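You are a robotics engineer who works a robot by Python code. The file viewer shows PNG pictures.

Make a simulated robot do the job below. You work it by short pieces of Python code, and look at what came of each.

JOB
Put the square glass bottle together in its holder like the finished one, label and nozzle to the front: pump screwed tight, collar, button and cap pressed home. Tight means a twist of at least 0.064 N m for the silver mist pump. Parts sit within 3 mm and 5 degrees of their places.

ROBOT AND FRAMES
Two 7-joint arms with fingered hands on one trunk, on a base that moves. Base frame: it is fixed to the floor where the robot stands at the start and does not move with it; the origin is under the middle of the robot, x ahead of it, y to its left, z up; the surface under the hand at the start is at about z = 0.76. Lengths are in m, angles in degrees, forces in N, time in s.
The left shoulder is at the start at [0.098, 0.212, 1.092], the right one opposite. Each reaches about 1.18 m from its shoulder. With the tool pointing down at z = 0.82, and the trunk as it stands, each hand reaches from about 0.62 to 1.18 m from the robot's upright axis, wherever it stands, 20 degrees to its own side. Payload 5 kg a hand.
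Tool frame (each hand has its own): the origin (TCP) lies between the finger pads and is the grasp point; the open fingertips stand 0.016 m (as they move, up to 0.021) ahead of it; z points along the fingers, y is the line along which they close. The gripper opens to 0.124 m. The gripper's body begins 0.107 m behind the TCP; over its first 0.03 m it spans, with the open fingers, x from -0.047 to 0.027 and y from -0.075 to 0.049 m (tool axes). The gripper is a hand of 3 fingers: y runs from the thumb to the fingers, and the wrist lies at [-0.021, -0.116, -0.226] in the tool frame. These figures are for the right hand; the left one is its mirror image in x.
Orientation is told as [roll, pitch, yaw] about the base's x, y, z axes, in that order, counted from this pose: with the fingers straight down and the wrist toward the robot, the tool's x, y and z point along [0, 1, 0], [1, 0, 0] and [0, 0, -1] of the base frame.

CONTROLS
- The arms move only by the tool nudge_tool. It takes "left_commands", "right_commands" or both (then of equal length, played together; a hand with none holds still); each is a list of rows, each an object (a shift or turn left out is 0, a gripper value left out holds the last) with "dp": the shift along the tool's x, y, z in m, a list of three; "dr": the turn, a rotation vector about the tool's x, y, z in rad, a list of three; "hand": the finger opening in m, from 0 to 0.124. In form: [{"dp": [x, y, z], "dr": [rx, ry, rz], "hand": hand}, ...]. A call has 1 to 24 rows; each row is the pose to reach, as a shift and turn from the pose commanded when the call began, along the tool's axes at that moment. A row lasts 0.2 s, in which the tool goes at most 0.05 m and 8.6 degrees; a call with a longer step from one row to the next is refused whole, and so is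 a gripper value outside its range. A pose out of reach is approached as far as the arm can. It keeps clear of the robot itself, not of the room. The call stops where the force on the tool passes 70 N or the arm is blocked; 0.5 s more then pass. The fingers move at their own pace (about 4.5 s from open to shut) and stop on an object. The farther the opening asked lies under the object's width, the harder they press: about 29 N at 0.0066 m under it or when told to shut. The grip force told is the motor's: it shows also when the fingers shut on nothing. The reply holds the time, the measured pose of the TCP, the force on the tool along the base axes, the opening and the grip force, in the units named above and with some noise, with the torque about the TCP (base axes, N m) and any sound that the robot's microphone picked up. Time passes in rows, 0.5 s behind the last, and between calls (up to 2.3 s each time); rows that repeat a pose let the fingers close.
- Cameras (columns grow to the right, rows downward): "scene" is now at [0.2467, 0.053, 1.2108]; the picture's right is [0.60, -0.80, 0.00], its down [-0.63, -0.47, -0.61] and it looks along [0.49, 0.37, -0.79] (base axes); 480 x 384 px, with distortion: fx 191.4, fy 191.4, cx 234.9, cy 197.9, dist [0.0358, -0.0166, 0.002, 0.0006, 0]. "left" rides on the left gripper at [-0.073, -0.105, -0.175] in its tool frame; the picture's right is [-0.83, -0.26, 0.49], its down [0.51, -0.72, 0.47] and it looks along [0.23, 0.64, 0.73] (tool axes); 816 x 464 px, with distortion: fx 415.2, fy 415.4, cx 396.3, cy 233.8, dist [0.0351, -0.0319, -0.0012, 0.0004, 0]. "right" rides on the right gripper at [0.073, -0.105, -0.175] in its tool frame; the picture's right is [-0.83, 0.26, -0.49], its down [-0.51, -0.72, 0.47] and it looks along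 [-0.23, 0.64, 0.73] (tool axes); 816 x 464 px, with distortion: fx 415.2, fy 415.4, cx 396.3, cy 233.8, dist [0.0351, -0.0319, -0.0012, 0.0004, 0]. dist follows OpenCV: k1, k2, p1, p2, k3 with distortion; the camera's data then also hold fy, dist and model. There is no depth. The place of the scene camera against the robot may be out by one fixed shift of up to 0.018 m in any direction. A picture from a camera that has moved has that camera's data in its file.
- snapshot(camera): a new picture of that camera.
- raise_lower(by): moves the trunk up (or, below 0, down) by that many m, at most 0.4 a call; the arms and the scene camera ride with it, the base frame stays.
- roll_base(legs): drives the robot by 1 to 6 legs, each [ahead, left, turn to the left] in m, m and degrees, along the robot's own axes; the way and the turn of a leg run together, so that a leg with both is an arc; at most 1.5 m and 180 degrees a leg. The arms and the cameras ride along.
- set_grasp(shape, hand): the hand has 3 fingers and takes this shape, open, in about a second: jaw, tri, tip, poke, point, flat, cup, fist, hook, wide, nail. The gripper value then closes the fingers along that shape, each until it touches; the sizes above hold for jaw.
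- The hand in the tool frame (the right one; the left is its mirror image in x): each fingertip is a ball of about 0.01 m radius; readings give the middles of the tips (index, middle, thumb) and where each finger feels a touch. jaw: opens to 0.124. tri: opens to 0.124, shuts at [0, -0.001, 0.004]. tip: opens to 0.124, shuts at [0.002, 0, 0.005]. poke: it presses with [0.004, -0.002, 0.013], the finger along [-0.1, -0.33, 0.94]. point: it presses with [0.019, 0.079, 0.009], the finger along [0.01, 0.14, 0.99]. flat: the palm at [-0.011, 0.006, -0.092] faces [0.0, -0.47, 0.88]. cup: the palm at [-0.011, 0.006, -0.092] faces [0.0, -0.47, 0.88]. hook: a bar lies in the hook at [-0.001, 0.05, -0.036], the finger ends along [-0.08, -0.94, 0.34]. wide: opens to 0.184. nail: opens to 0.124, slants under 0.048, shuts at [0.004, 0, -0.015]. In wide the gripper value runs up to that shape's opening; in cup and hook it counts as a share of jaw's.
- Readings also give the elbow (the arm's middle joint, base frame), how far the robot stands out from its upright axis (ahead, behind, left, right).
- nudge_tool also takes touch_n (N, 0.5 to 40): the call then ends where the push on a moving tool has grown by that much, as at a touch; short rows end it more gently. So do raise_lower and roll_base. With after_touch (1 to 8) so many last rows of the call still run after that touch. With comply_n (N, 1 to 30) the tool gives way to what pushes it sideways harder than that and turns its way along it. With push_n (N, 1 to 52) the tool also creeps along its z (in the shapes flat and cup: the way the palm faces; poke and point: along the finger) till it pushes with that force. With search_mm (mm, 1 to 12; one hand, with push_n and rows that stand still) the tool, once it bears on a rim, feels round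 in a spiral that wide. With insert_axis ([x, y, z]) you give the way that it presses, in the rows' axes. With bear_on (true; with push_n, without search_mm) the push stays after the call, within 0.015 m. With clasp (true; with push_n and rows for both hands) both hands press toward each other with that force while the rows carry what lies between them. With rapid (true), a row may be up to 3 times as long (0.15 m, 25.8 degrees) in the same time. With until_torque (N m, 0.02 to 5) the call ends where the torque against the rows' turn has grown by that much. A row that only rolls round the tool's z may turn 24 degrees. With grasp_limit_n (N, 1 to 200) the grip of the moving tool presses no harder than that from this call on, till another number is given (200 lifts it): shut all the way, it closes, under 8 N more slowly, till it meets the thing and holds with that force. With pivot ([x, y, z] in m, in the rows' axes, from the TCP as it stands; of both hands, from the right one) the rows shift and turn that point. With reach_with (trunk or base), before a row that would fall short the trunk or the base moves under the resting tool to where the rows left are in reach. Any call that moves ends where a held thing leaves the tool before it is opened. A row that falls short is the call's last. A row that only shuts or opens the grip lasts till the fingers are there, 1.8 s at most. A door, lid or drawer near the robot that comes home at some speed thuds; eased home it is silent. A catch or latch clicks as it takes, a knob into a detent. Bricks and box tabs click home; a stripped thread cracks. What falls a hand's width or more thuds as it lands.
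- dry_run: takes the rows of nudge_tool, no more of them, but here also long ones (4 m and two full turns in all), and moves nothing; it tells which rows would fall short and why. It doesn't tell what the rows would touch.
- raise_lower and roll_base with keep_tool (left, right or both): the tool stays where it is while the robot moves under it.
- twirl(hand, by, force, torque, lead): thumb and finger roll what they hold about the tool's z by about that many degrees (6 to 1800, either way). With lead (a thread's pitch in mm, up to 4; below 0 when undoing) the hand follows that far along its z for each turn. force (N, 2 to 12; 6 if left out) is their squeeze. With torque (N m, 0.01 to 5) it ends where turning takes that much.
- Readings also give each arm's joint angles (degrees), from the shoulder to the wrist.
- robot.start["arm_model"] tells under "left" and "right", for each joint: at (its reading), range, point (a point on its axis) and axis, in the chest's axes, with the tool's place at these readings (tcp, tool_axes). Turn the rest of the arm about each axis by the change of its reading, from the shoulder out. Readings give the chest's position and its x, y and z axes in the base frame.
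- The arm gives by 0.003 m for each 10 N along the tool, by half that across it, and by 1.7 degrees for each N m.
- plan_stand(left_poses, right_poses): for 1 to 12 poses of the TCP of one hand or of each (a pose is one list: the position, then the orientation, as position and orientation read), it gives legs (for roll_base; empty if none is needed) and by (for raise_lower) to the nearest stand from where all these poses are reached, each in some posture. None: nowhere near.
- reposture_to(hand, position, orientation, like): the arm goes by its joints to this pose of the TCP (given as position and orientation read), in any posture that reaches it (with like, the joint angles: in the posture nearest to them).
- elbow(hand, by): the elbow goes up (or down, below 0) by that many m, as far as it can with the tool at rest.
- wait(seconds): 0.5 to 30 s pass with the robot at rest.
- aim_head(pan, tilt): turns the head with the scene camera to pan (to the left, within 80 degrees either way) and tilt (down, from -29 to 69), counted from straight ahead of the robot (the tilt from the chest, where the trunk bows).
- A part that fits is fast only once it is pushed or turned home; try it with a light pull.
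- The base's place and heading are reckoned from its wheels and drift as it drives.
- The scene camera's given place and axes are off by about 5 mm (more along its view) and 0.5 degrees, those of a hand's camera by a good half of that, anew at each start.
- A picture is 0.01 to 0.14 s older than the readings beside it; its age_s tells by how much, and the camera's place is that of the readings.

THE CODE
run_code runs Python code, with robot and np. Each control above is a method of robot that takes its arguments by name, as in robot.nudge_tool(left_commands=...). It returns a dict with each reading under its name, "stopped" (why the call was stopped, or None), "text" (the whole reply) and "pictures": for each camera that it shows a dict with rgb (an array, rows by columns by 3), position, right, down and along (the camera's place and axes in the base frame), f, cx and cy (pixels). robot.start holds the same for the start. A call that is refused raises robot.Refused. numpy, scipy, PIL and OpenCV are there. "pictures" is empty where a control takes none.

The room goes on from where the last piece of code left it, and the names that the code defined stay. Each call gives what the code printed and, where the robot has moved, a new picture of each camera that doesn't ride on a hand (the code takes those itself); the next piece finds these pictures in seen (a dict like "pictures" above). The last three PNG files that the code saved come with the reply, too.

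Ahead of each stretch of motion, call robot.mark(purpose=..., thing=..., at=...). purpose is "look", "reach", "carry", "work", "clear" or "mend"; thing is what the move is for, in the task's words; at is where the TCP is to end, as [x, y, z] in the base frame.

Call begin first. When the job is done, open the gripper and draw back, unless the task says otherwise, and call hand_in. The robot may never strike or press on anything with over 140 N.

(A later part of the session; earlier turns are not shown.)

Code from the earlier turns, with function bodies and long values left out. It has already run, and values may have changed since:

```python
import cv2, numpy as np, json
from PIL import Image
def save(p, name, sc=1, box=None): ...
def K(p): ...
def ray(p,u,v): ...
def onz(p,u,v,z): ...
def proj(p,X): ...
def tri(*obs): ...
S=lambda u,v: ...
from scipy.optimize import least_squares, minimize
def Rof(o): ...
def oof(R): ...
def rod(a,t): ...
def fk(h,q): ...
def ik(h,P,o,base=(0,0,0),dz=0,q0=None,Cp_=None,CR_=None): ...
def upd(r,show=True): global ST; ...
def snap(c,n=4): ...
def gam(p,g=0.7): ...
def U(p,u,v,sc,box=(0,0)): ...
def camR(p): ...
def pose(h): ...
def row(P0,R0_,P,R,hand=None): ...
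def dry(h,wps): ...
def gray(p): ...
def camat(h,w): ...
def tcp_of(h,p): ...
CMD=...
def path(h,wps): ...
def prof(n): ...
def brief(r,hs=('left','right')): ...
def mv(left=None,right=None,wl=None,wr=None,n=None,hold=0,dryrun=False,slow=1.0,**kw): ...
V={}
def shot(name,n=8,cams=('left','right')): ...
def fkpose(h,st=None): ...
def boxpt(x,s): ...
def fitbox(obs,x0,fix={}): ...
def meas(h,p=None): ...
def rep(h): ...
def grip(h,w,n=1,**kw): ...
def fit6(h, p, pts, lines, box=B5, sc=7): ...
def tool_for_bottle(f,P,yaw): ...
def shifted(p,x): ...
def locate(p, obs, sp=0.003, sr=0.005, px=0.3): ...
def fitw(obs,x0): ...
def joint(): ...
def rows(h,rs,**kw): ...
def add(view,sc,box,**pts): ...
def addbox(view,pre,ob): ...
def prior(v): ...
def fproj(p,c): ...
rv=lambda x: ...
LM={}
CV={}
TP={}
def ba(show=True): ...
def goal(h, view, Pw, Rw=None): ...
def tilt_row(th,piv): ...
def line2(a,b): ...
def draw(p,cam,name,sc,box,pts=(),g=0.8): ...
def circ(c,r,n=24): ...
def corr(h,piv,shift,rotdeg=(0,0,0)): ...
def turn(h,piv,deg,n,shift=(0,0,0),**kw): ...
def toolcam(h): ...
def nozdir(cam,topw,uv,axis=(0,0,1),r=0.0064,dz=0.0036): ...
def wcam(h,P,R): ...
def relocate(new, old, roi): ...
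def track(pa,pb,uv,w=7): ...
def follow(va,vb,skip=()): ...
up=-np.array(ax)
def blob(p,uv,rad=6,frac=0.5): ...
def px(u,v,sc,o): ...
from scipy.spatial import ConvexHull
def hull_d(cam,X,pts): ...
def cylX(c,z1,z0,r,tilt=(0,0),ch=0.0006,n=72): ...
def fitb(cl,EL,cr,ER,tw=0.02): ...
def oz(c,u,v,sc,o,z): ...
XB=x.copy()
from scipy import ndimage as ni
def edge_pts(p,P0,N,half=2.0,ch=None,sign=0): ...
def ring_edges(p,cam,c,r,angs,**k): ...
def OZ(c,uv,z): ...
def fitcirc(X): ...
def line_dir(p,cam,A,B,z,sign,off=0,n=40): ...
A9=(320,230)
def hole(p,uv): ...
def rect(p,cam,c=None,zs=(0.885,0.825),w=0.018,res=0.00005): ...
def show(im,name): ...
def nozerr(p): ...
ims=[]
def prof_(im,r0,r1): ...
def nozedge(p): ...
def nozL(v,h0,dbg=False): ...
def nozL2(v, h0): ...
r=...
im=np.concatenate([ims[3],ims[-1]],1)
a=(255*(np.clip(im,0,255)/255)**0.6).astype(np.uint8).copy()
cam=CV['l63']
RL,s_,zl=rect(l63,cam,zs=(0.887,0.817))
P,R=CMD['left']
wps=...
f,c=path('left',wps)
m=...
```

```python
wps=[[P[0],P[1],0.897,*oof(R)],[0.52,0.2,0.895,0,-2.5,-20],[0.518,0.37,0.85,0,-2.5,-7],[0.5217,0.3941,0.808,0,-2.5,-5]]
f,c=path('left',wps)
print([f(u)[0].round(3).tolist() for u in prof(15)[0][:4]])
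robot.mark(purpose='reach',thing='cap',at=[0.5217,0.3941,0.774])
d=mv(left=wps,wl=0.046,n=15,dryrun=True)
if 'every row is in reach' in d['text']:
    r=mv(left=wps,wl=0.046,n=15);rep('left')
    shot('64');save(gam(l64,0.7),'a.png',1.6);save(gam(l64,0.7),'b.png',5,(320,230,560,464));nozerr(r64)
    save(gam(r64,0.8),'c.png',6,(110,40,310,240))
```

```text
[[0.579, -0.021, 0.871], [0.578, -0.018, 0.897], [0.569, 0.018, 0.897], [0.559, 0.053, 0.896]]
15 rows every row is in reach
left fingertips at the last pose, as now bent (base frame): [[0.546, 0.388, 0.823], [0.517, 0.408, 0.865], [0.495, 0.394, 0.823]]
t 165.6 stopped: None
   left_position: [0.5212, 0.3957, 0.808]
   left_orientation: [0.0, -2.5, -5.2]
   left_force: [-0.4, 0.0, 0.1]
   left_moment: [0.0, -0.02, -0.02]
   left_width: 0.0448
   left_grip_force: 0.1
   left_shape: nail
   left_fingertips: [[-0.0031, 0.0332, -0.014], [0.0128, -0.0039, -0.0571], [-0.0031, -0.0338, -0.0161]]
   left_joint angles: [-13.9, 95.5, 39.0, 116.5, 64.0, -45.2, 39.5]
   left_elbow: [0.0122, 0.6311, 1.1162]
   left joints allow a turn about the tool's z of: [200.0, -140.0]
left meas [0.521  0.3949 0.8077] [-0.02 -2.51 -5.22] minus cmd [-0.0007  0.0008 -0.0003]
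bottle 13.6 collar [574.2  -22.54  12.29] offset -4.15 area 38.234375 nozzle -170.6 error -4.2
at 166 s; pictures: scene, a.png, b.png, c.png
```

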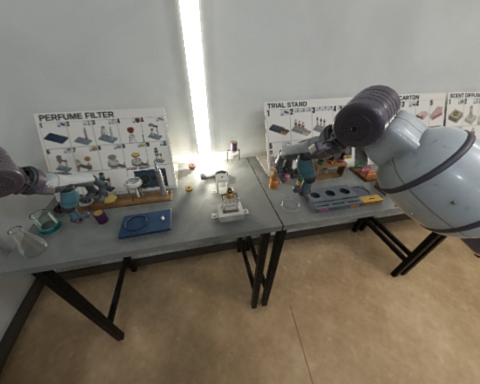

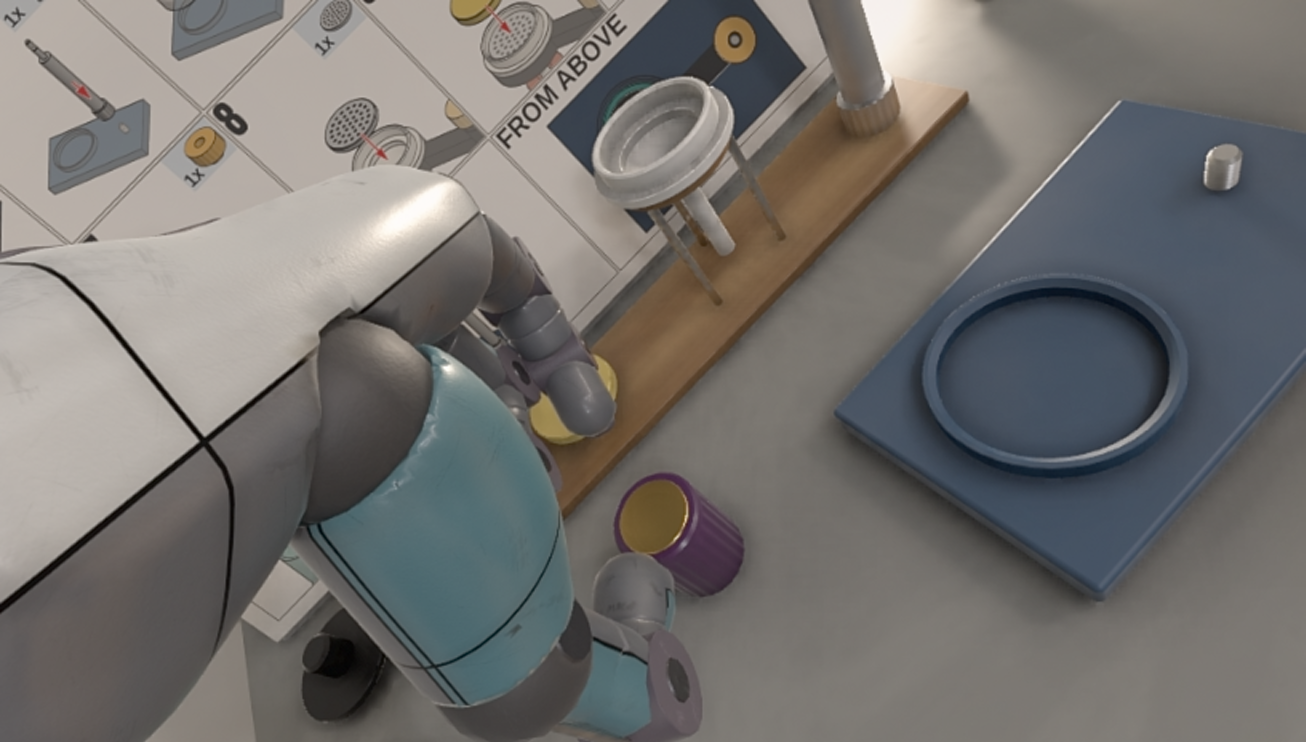

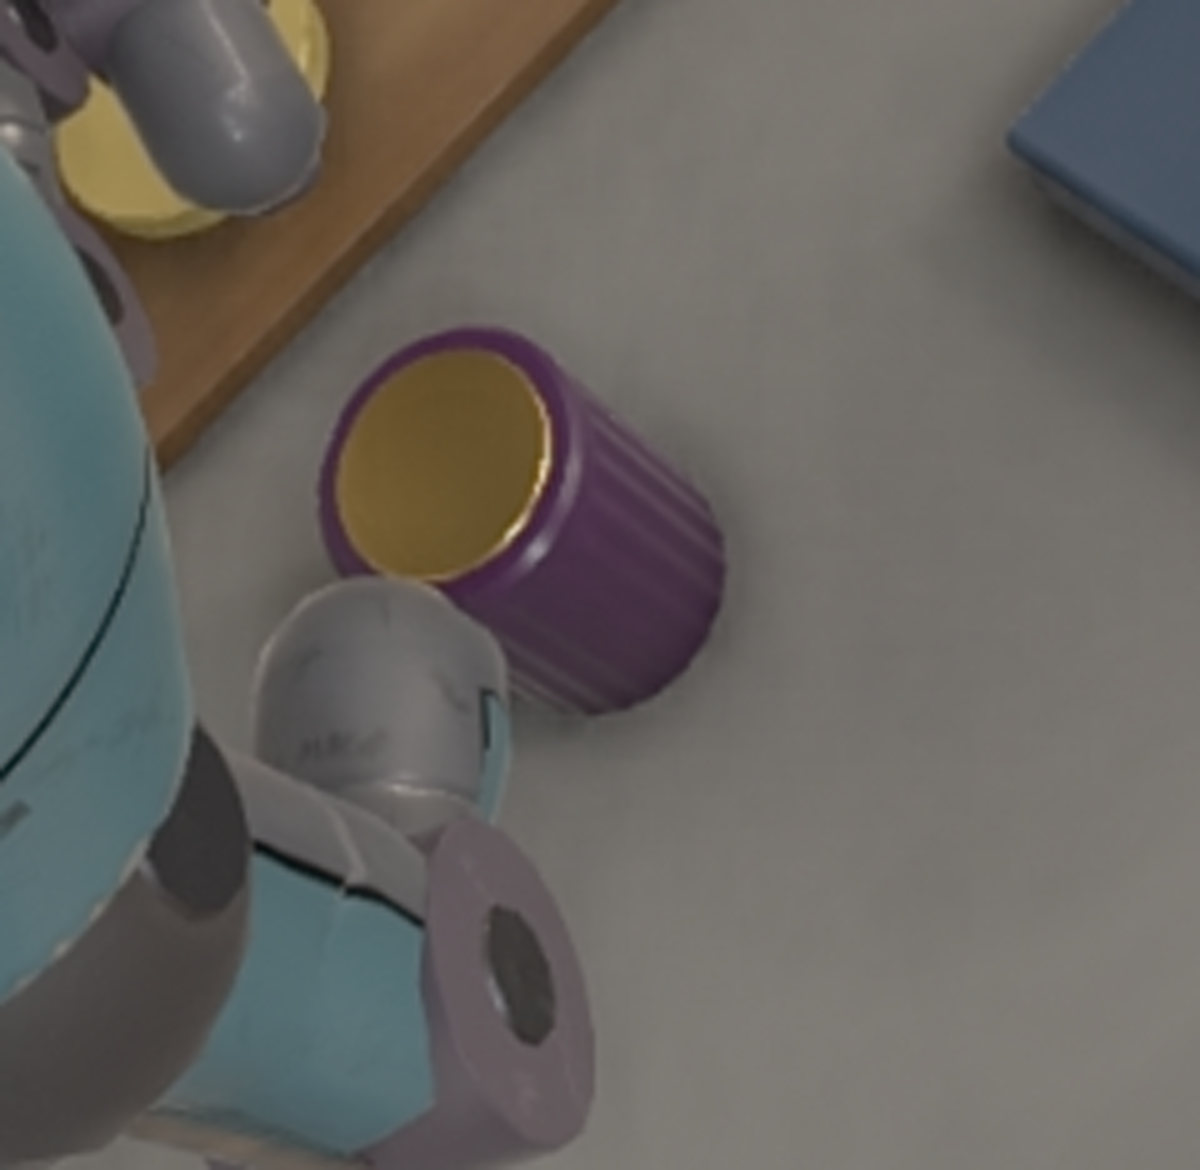

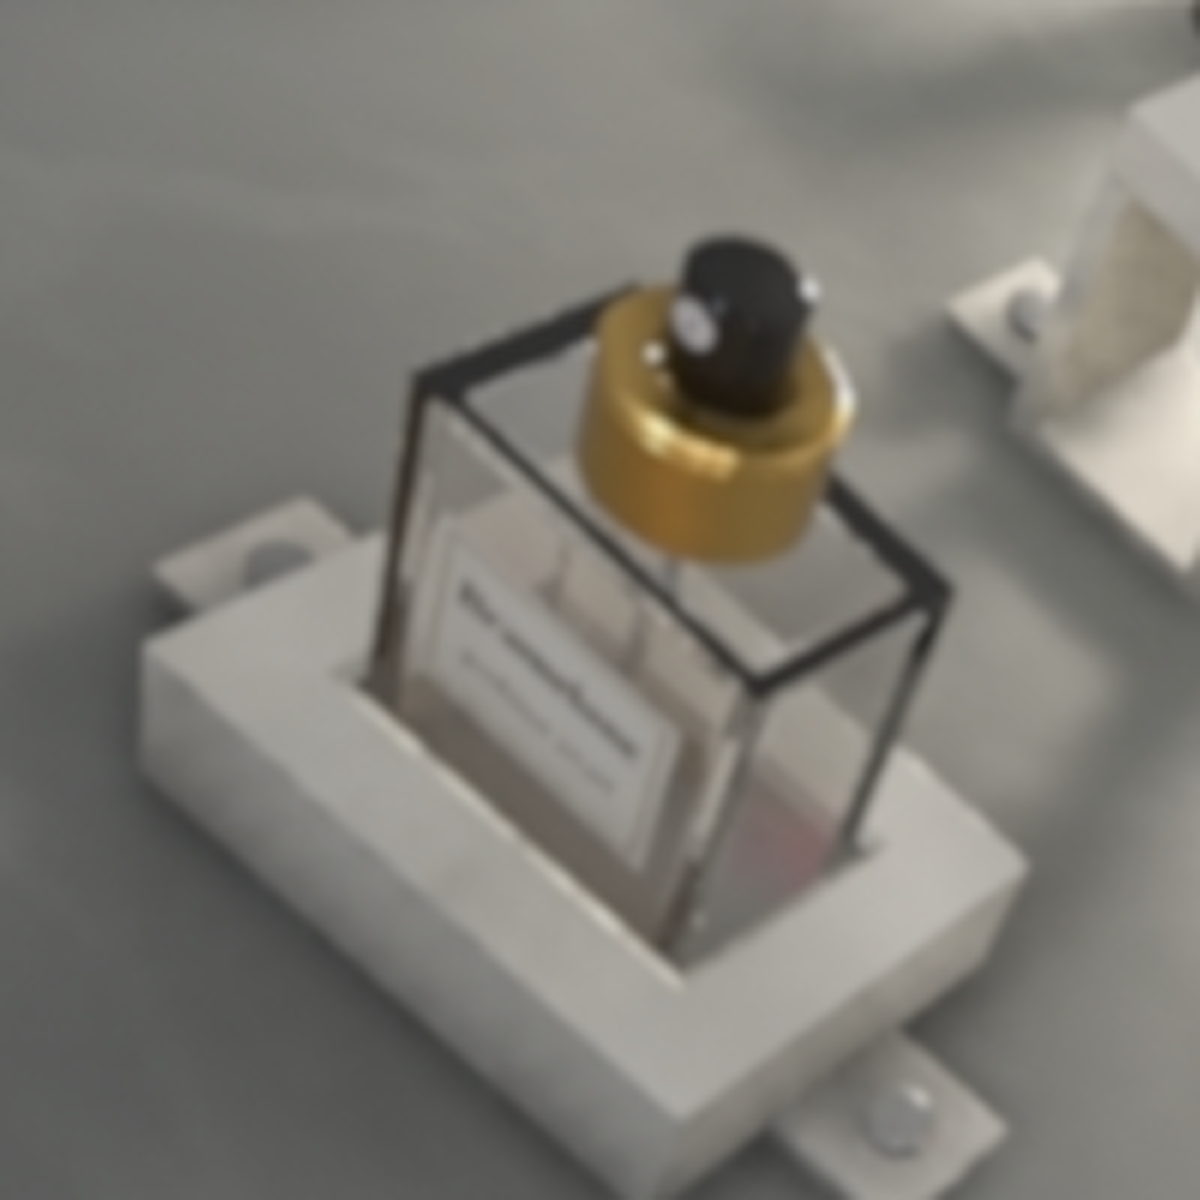

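```python
shot('65',24)
def shiftfit(A,B,box,ch=1,mask=None):
    y0,y1,x0,x1=box;a=A[y0:y1:3,x0:x1:3,ch];yy,xx=np.mgrid[y0:y1:3,x0:x1:3];m=np.ones(a.shape,bool) if mask is None else mask(yy,xx)
    f=lambda x:(ni.map_coordinates(B[...,ch],[yy[m]+x[1],xx[m]+x[0]],order=1)*x[2]+x[3]-a[m])
    s=least_squares(f,[0.3,0.3,1,0],loss='soft_l1',f_scale=4);return (s.x[:2]*0.05).round(3)
RR={v:rect(V[v],CV['r42'],zs=(0.887,0.817))[0] for v in ('r51','r52','r53','r57','r63','r64','r65')}
for v in RR:
    if v=='r52': continue
    A,B=RR['r52'],RR[v]
    print(v,'nozzle',shiftfit(A,B,(400,570,235,345),1,lambda y,x:~((y<440)&(x>285))),'top',shiftfit(A,B,(160,370,205,440),1,lambda y,x:np.hypot((x-358)/125,(y-320)/138)>0.8),
      'collar bottom',shiftfit(A,B,(900,1160,80,640),2),'highlight',shiftfit(A,B,(740,900,200,440),1))
im=np.concatenate([RR[v][100:900,100:620] for v in ('r52','r57','r65')],1);a=(255*(np.clip(im,0,255)/255)**0.7).astype(np.uint8).copy();a[::6,260::520]=(0,255,0);a[[80,372,660],::6]=(0,255,0);Image.fromarray(a).save('a.png')
for v in ('r52','r65'): nozerr(V[v]);print(nozedge(V[v])[:3])
nozL2('l63',px(394,409,5,A9))
```

```text
r51 nozzle [0.002 0.002] top [0.003 0.002] collar bottom [0.001 0.002] highlight [-0.001 -0.003]
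r53 nozzle [0.042 0.168] top [0.014 0.061] collar bottom [-0.042  0.045] highlight [-0.044  0.051]
r57 nozzle [0.699 0.1  ] top [-0.314 -0.204] collar bottom [-0.201 -0.058] highlight [-0.102 -0.001]
r63 nozzle [-0.203 -0.367] top [-0.027 -0.173] collar bottom [ 0.065 -0.108] highlight [0.008 0.054]
r64 nozzle [-0.141 -0.344] top [ 0.002 -0.091] collar bottom [ 0.176 -0.028] highlight [0.072 0.038]
r65 nozzle [-0.141 -0.346] top [ 0.    -0.092] collar bottom [ 0.175 -0.024] highlight [0.074 0.04 ]
bottle 16.82 collar [574.16 -22.38  12.33] offset -3.89 area 39.234375 nozzle -167.6 error -4.4
(np.float64(-1.76), np.float64(-0.06), np.float64(-1.7))
bottle 13.61 collar [574.21 -22.51  12.31] offset -4.14 area 38.296875 nozzle -170.4 error -4.0
(np.float64(-1.95), np.float64(0.06), np.float64(-2.01))
l63 -170.9 0.8685 0.13
at 166 s; pictures: a.png
```

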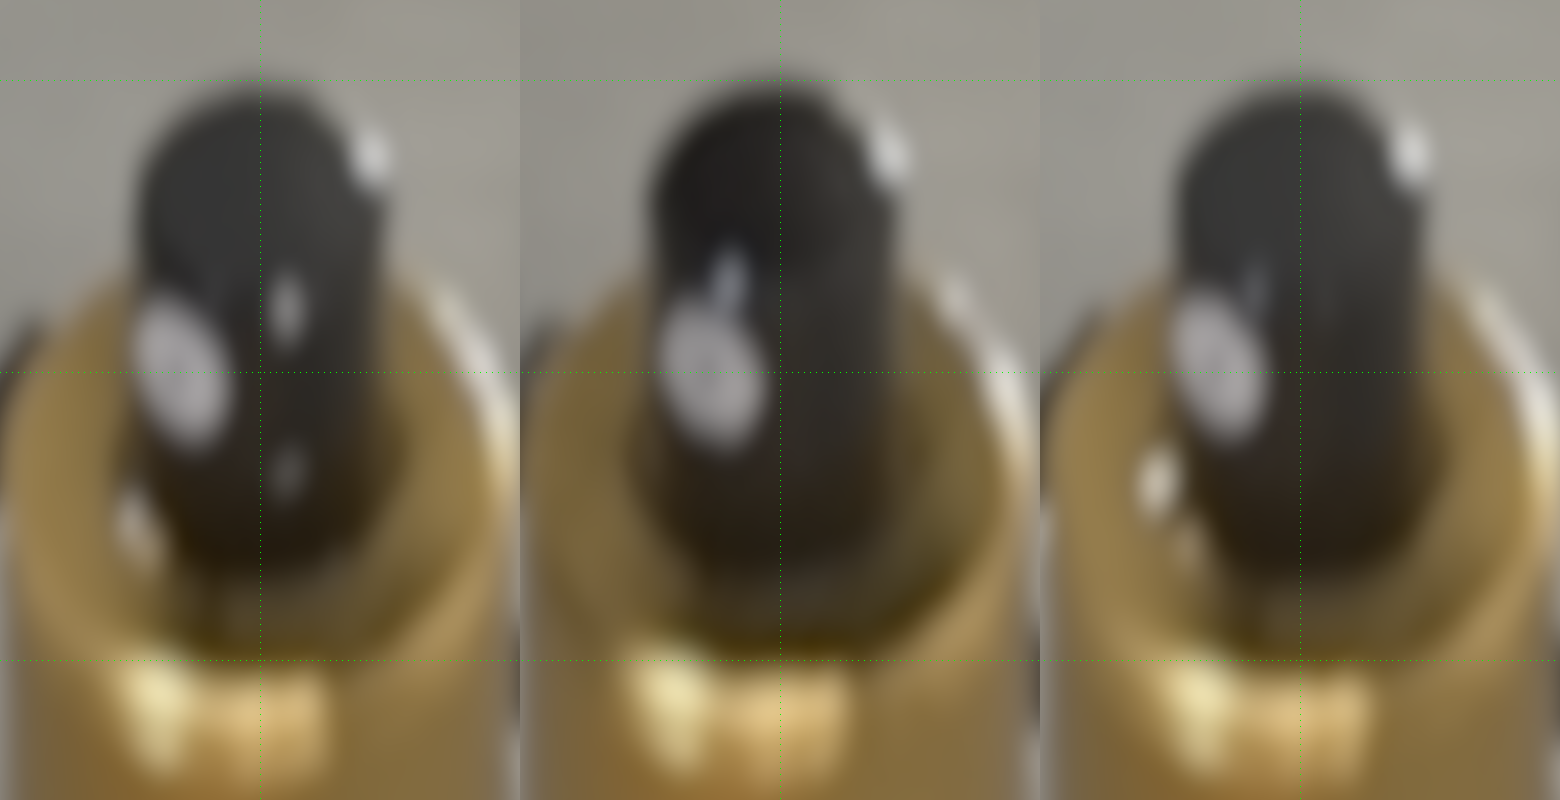

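```python
P,R=prior('l64');cam=wcam('left',P,R)
c=OZ(cam,px(443,464,5,A9),0.7999);print(c)
e,st=ring_edges(l64,cam,c,0.0118,np.arange(0,360,6),sign=-1,ch=(0,1,-.8),half=2.5);X=np.array([OZ(cam,u,0.7999) for u in e]);print(fitcirc(X))
EC=np.array([px(*a,5,A9) for a in [(318,490),(335,425),(380,368),(440,331),(500,330),(545,355),(600,405),(690,492),(720,535),(724,575),(712,630),(675,680),(630,707),(590,714),(540,705),(332,560)]])
def capX(c,z1,z0,r,tilt=(0,0),n=72): return cylX(c,z1,z0,r,tilt,0.0015,n)
s=least_squares(lambda x:hull_d(cam,capX(x[:2],0.7994,x[2],x[3]),EC),[*c[:2],0.761,0.015],x_scale=1e-3);print(s.x,np.std(s.fun));CAPF=s.x
print('top in tool',R.T@(c-P), 'LM',LM['cap'])
draw(l64,cam,'b.png',5,(320,230,560,464),[(capX(s.x[:2],0.7994,s.x[2],s.x[3],n=24),(0,255,0)),(X,(255,0,0))])
```

```text
[0.5196 0.3903 0.7999]
(array([0.52  , 0.3904, 0.0126]), np.float64(0.08750208077341495))
[0.5205 0.3908 0.7607 0.0154] 0.4091163993796387
top in tool [-0.0047 -0.0013  0.0078] LM [0.5203 0.3903 0.8001]
at 166 s; pictures: b.png
```

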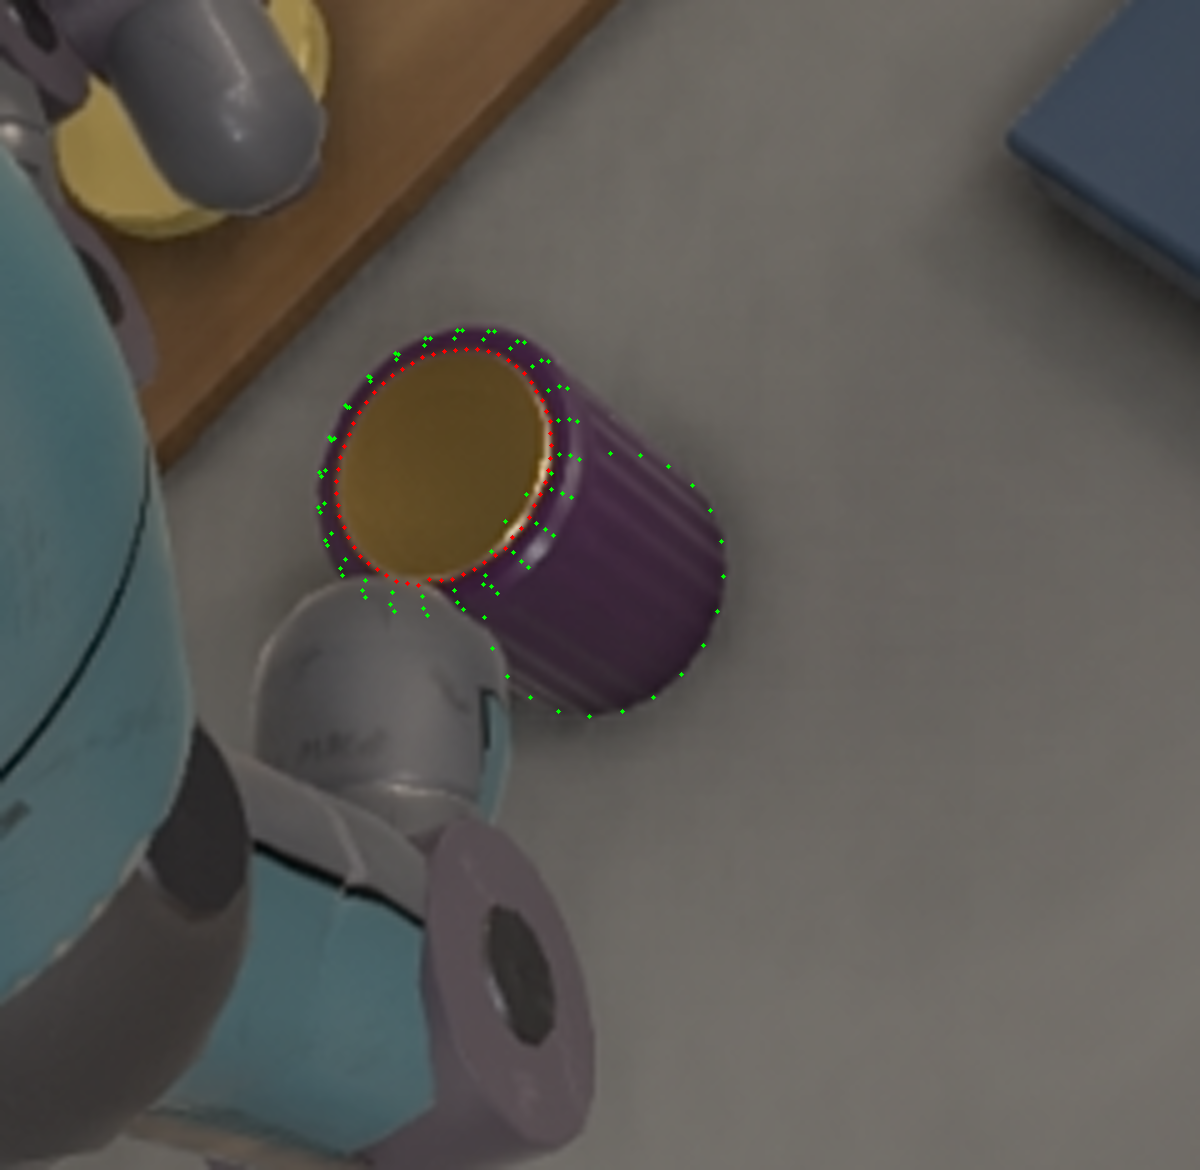

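```python
r=mv(left=[0.5222,0.3934,0.775,0,-2.5,-5],wl=0.041,n=5);rep('left')
shot('66',4,('left',));P,R=prior('l66');cam=wcam('left',P,R)
c=np.array([0.520,0.3904,0.7999])
for it in range(3):
    e,st=ring_edges(l66,cam,c,0.0126,np.arange(-150,100,6),sign=-1,ch=(0,1,-.8),half=3);X=np.array([OZ(cam,u,0.7999) for u in e]);q,sd=fitcirc(X);c[:2]=q[:2]
t=R.T@(c-[0,0,0.01]-P);print(q,sd,t)
if sd<0.3 and abs(t[0]+0.0038)<0.0015 and abs(t[1]+0.0005)<0.002:
    r=grip('left',0.0,grasp_limit_n=7)
    shot('67',6,('left',));save(gam(l67,0.7),'b.png',5,(300,200,540,434))
draw(l66,cam,'a.png',5,(300,200,540,434),[(X,(255,0,0))])
```

```text
t 167.0 stopped: None
   left_position: [0.5221, 0.395, 0.7746]
   left_orientation: [0.1, -2.5, -5.2]
   left_force: [-0.4, 0.4, 0.0]
   left_moment: [0.0, 0.02, 0.0]
   left_width: 0.0415
   left_grip_force: 0.0
   left_shape: nail
   left_fingertips: [[-0.0039, 0.0308, -0.0161], [0.0128, -0.0039, -0.0571], [-0.0031, -0.0311, -0.016]]
   left_joint angles: [-19.7, 96.6, 40.2, 115.7, 59.9, -41.6, 42.9]
   left_elbow: [0.0204, 0.6317, 1.1131]
   left joints allow a turn about the tool's z of: [200.0, -130.0]
left meas [0.5219 0.3946 0.7747] [ 0.05 -2.54 -5.22] minus cmd [-0.0003  0.0012 -0.0003]
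[0.5206 0.3912 0.0126] 0.441993449826586 [-0.0035 -0.0003 -0.0153]
at 167 s; pictures: scene, a.png
```

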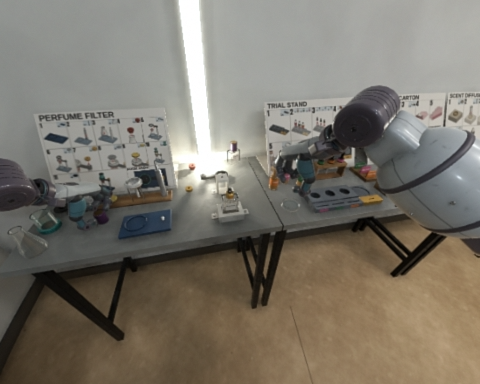

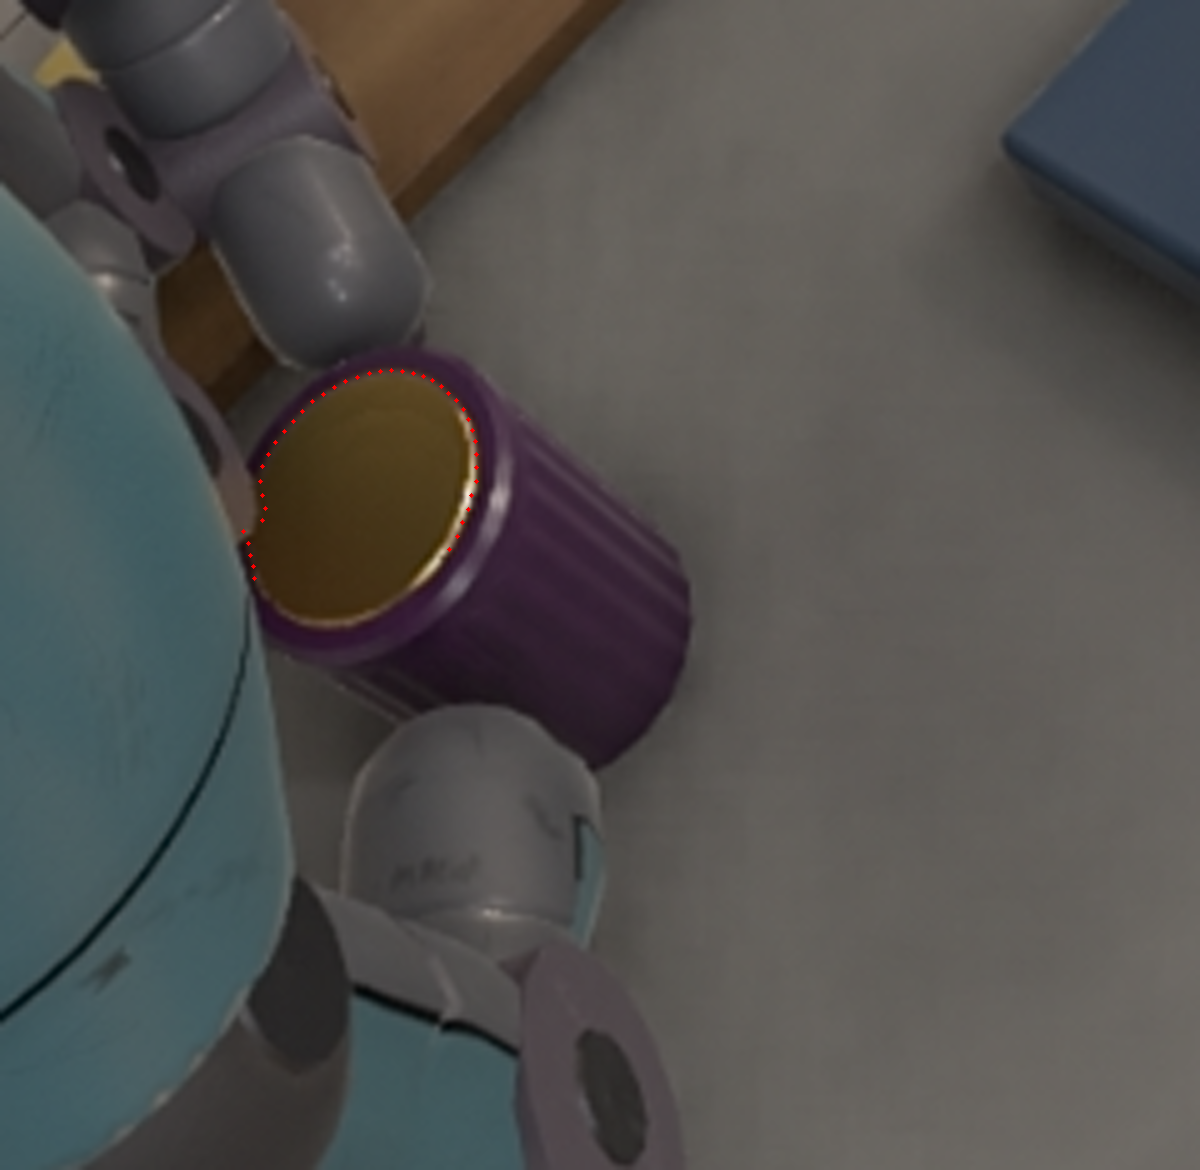

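```python
r=grip('left',0.0,grasp_limit_n=7)
shot('67',6,('left',));draw(l67,cam,'a.png',5,(300,200,540,434),[(X,(255,0,0))])
```

```text
t 168.6 stopped: None
   left_position: [0.5222, 0.3948, 0.7749]
   left_orientation: [0.1, -2.5, -5.2]
   left_force: [-0.4, 0.5, 0.9]
   left_mean force: [0.13, 0.22, 0.16]
   left_moment: [-0.02, -0.06, 0.01]
   left_width: 0.0254
   left_grip_force: 7.1
   left_shape: nail
   left_fingertips: [[-0.0052, 0.0218, -0.0142], [0.0135, -0.0042, -0.0641], [-0.0027, -0.0253, -0.0166]]
   left_touch: [[-0.0045, 0.015, -0.0145], -, [-0.0036, -0.0158, -0.0168]]
   left_joint angles: [-19.7, 96.6, 40.2, 115.7, 59.9, -41.6, 42.9]
   left_elbow: [0.0204, 0.6317, 1.1131]
   left joints allow a turn about the tool's z of: [200.0, -130.0]
at 169 s; pictures: scene, a.png
```

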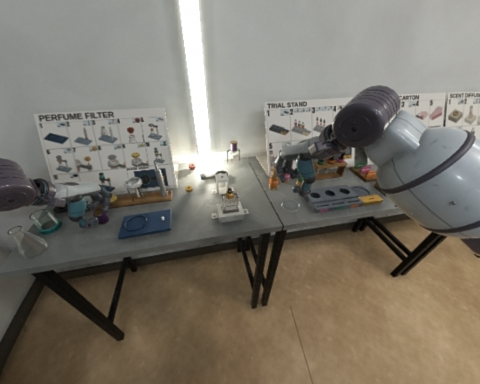

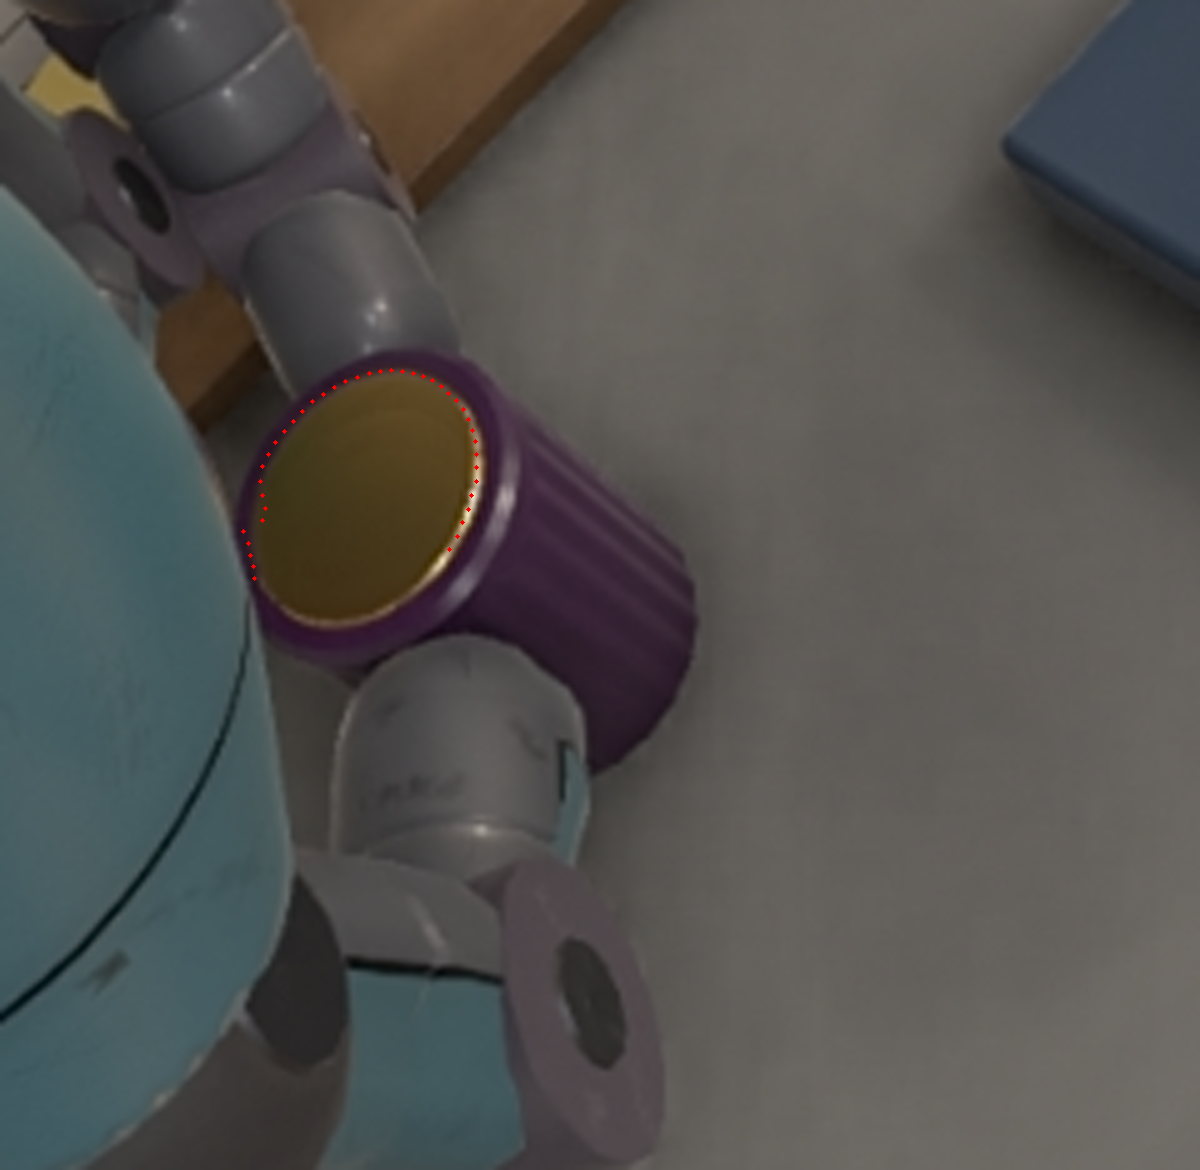

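```python
wps=[[0.5222,0.3934,0.825,0,-2.5,-5],[0.52,0.33,0.875,0,-2.5,-8],[0.53,0.17,0.912,0,-2.5,-14],[0.5761,-0.0194,0.907,0,-2.5,-20]]
d=mv(left=wps+[[0.5761,-0.0194,0.845,0,-2.5,-20]],dryrun=True)
if 'every row is in reach' in d['text']:
    robot.mark(purpose='carry',thing='cap',at=[0.5761,-0.0194,0.872])
    r=mv(left=wps,n=15,grasp_limit_n=12);rep('left')
    shot('68',12);save(gam(l68,0.7),'a.png',4,(300,200,600,464));save(gam(r68,0.7),'b.png',7,(150,0,320,170))
```

```text
14 rows every row is in reach
left fingertips at the last pose, as now bent (base frame): [[0.594, -0.031, 0.86], [0.574, -0.005, 0.908], [0.551, -0.013, 0.86]]
t 172.1 stopped: None
   left_position: [0.5756, -0.0195, 0.905]
   left_orientation: [0.2, -2.4, -20.0]
   left_force: [-0.6, 0.3, 0.2]
   left_moment: [-0.01, -0.02, 0.0]
   left_width: 0.0246
   left_grip_force: 11.7
   left_shape: nail
   left_fingertips: [[-0.0052, 0.0218, -0.0142], [0.0128, -0.0035, -0.0702], [-0.0039, -0.0234, -0.0175]]
   left_touch: [[-0.004, 0.0146, -0.015], -, [-0.0036, -0.0154, -0.0157]]
   left_joint angles: [-25.3, 140.8, 59.0, 115.8, 66.3, -50.1, 70.3]
   left_elbow: [0.2854, 0.4276, 1.2652]
   left joints allow a turn about the tool's z of: [110.0, -50.0]
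left meas [ 0.5749 -0.0187  0.9052] [  0.17  -2.41 -19.97] minus cmd [-0.0012  0.0007 -0.0018]
at 172 s; pictures: scene, a.png, b.png
```

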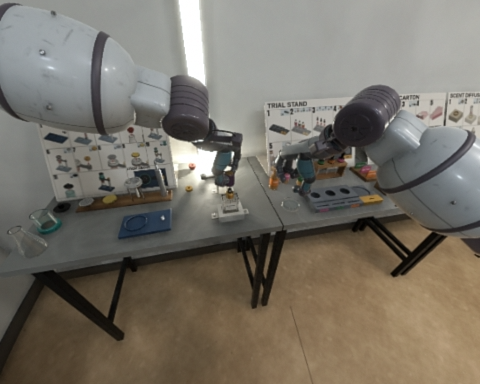

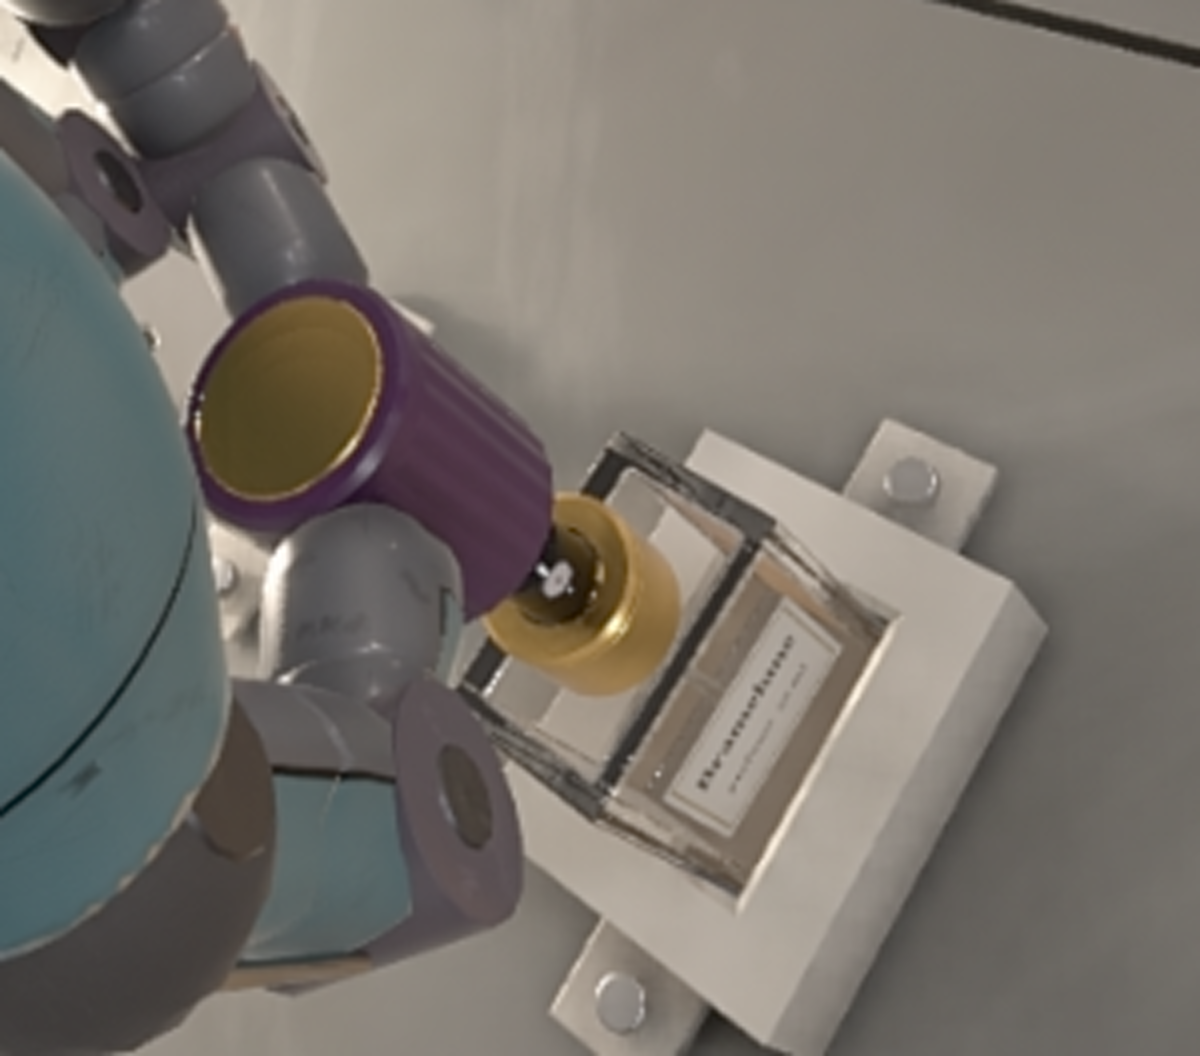

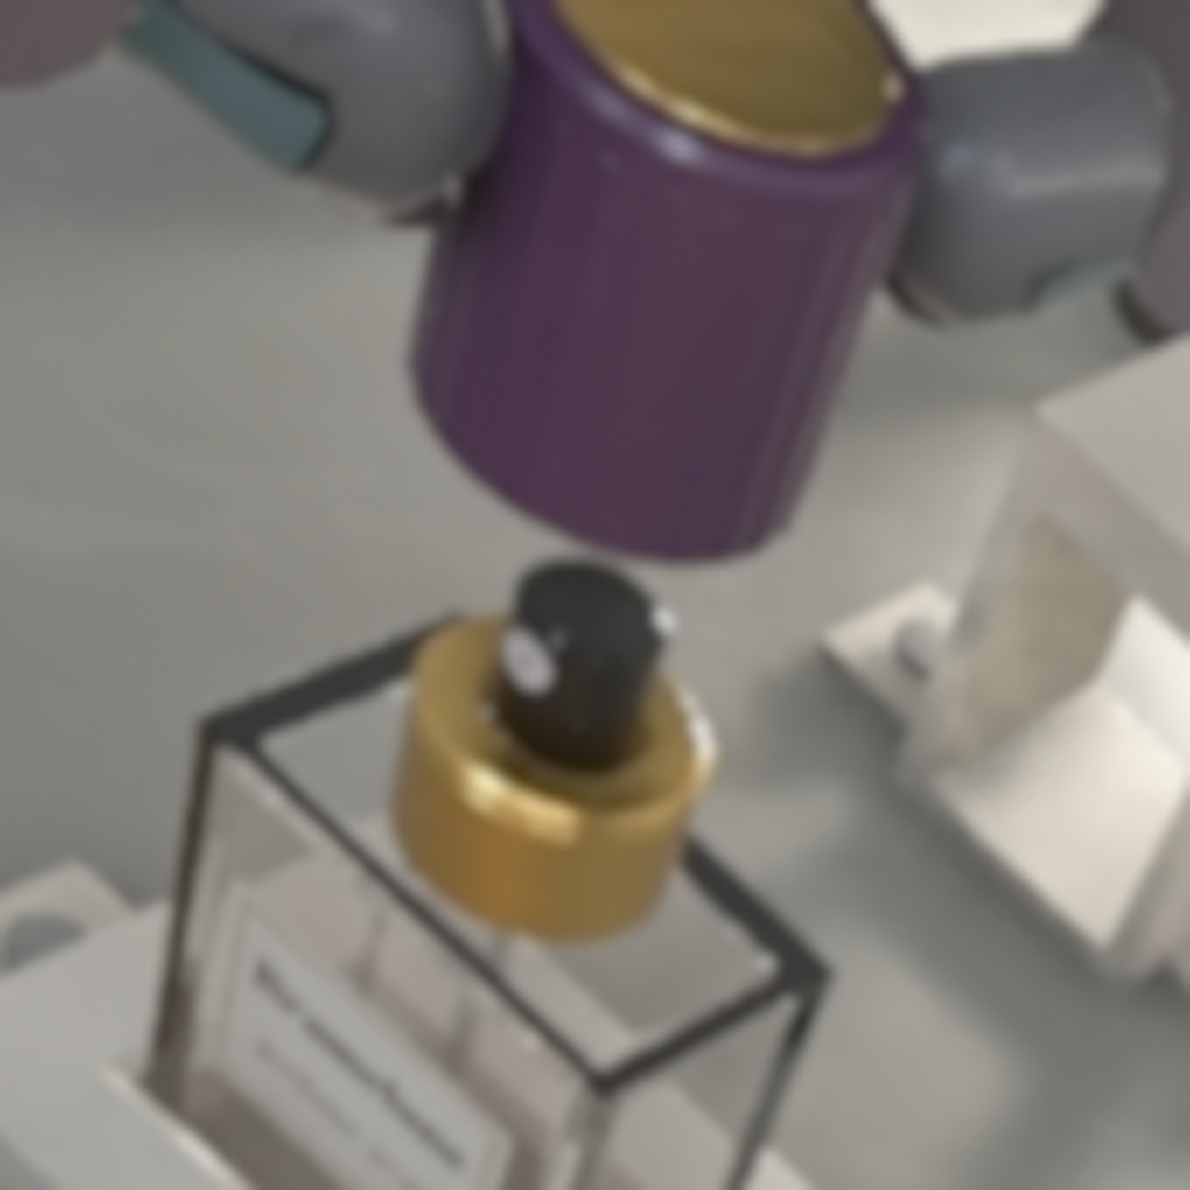

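```python
C4=(300,200)
add('l68',4,C4,hNRt=(1008,579),hNRb=(1049,627),hNLt=(766,1044),hFRt=(707,428),hR=(911,480),hL=(620,1000))
ba(False);print(TP['l68'][0],oof(TP['l68'][1]))
cam=CV['l68'];print('az',np.degrees(np.arctan2(*(cam['position']-XB[:3])[[1,0]])))
RL,s_,zl=rect(l68,cam,zs=(0.885,0.815));show(RL,'c.png')
def sil_edges(p,cam,X,keep,ch,sign,half=3,step=2.0):
    u=proj(cam,X);H=ConvexHull(u);v=u[H.vertices];P0=[];N=[]
    v2=np.r_[v,v[:1]];L_=np.r_[0,np.cumsum(np.linalg.norm(np.diff(v2,axis=0),axis=1))]
    for t in np.arange(0,L_[-1],step):
        i=np.searchsorted(L_,t,'right')-1;T=(v2[i+1]-v2[i])/(L_[i+1]-L_[i]);q=v2[i]+T*(t-L_[i]);n=np.array([T[1],-T[0]]);n*=np.sign(n@(q-u.mean(0)))
        if keep(q): P0.append(q);N.append(n)
    return edge_pts(p,P0,N,half=half,ch=ch,sign=sign)[0]
def capfit(vl,vr,x0,keepR):
    cl=CV[vl];cr=CV['r42'];x=np.array(x0,float)
    M=lambda x:capX(x[:2],x[2],x[2]-0.0387,x[5],x[3:5])
    G=lambda x:circ([0,0,0.0005],0.0126,60)@rv([x[3],x[4],0]).T+x[:3]
    keepL=lambda q:(q[0]>350 and q[1]<322) or (q[0]>419)
    for it in range(4):
        el=sil_edges(V[vl],cl,M(x),keepL,(-.3,1,-.3),1);er=sil_edges(V[vr],cr,M(x),keepR,(-.3,1,-.3),1)
        gl=sil_edges(V[vl],cl,G(x),lambda q:q[0]>352,(0,1,-.8),-1);gr=sil_edges(V[vr],cr,G(x),lambda q:q[1]>5,(0,1,-.8),-1)
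        f=lambda x:np.r_[hull_d(cl,M(x),el),hull_d(cr,M(x),er),hull_d(cl,G(x),gl),hull_d(cr,G(x),gr)]
        s=least_squares(f,x,x_scale=[1e-3]*3+[.02,.02,1e-3],loss='cauchy',f_scale=0.4);x=s.x
    b=x[:3]+rv([x[3],x[4],0])@[0,0,-0.0387]
    print('top',(x[:3]*1000).round(2),'bottom',(b*1000).round(2),'tilt',np.degrees(x[3:5]).round(2),'r',round(x[5]*1000,2),'res',np.median(np.abs(s.fun)).round(2))
    Xs=capX(x[:2],x[2],x[2]-0.0387,x[5],x[3:5],n=24)[48:]
    col=[(Xs,(0,255,0)),(circ([*AX,0.8415],0.0123),(0,255,255))]
    draw(V[vl],cl,'a.png',7,(330,240,490,400),col);draw(V[vr],cr,'b.png',7,(150,0,320,170),col)
    return x,b
e,st=ring_edges(l68,cam,[XB[0],XB[1],0.8415],0.0123,np.arange(-169-85,-169+86,4),sign=-1,ch=(1,0,-1.2));XL=np.array([OZ(cam,u,0.8415) for u in e]);print(fitcirc(XL))
e2,st=ring_edges(r68,CV['r42'],[XB[0],XB[1],0.8415],0.0123,np.arange(-131-85,-131+86,4),sign=-1,ch=(1,0,-1.2));
s=least_squares(lambda x:np.r_[hull_d(cam,circ(x[:3],x[3],90),e),hull_d(CV['r42'],circ(x[:3],x[3],90),e2)],[.574,-.0227,.8415,.0123],x_scale=1e-3,loss='cauchy',f_scale=.4);print('collar',(s.x*1000).round(2));AX=s.x[:2]
xc,bc=capfit('l68','r68',[0.573,-0.0225,0.930,0,0,0.0154],lambda q:q[1]>42 and not(222<q[0]<240))
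```

```text
HE left [-0.2  0.5  1.4] [-0.12  0.08 -0.18] sd [0.5 0.5 1.5] right [ 3.5 -1.9 -1.4] [-0.03  0.05  0.08] sd [0.6 0.6 1.5] pre [-0.6528  1.6227 -2.9439]
[ 0.574  -0.0191  0.9057] [  0.1663  -2.4046 -20.0495]
az -168.20034821994668
(array([ 0.5739, -0.0227,  0.0126]), np.float64(0.05029713915864666))
collar [573.66 -22.81 842.14  12.55]
top [571.55 -22.17 930.88] bottom [571.79 -21.35 892.18] tilt [ 1.22 -0.35] r 15.62 res 0.33
at 172 s; pictures: c.png, a.png, b.png
```

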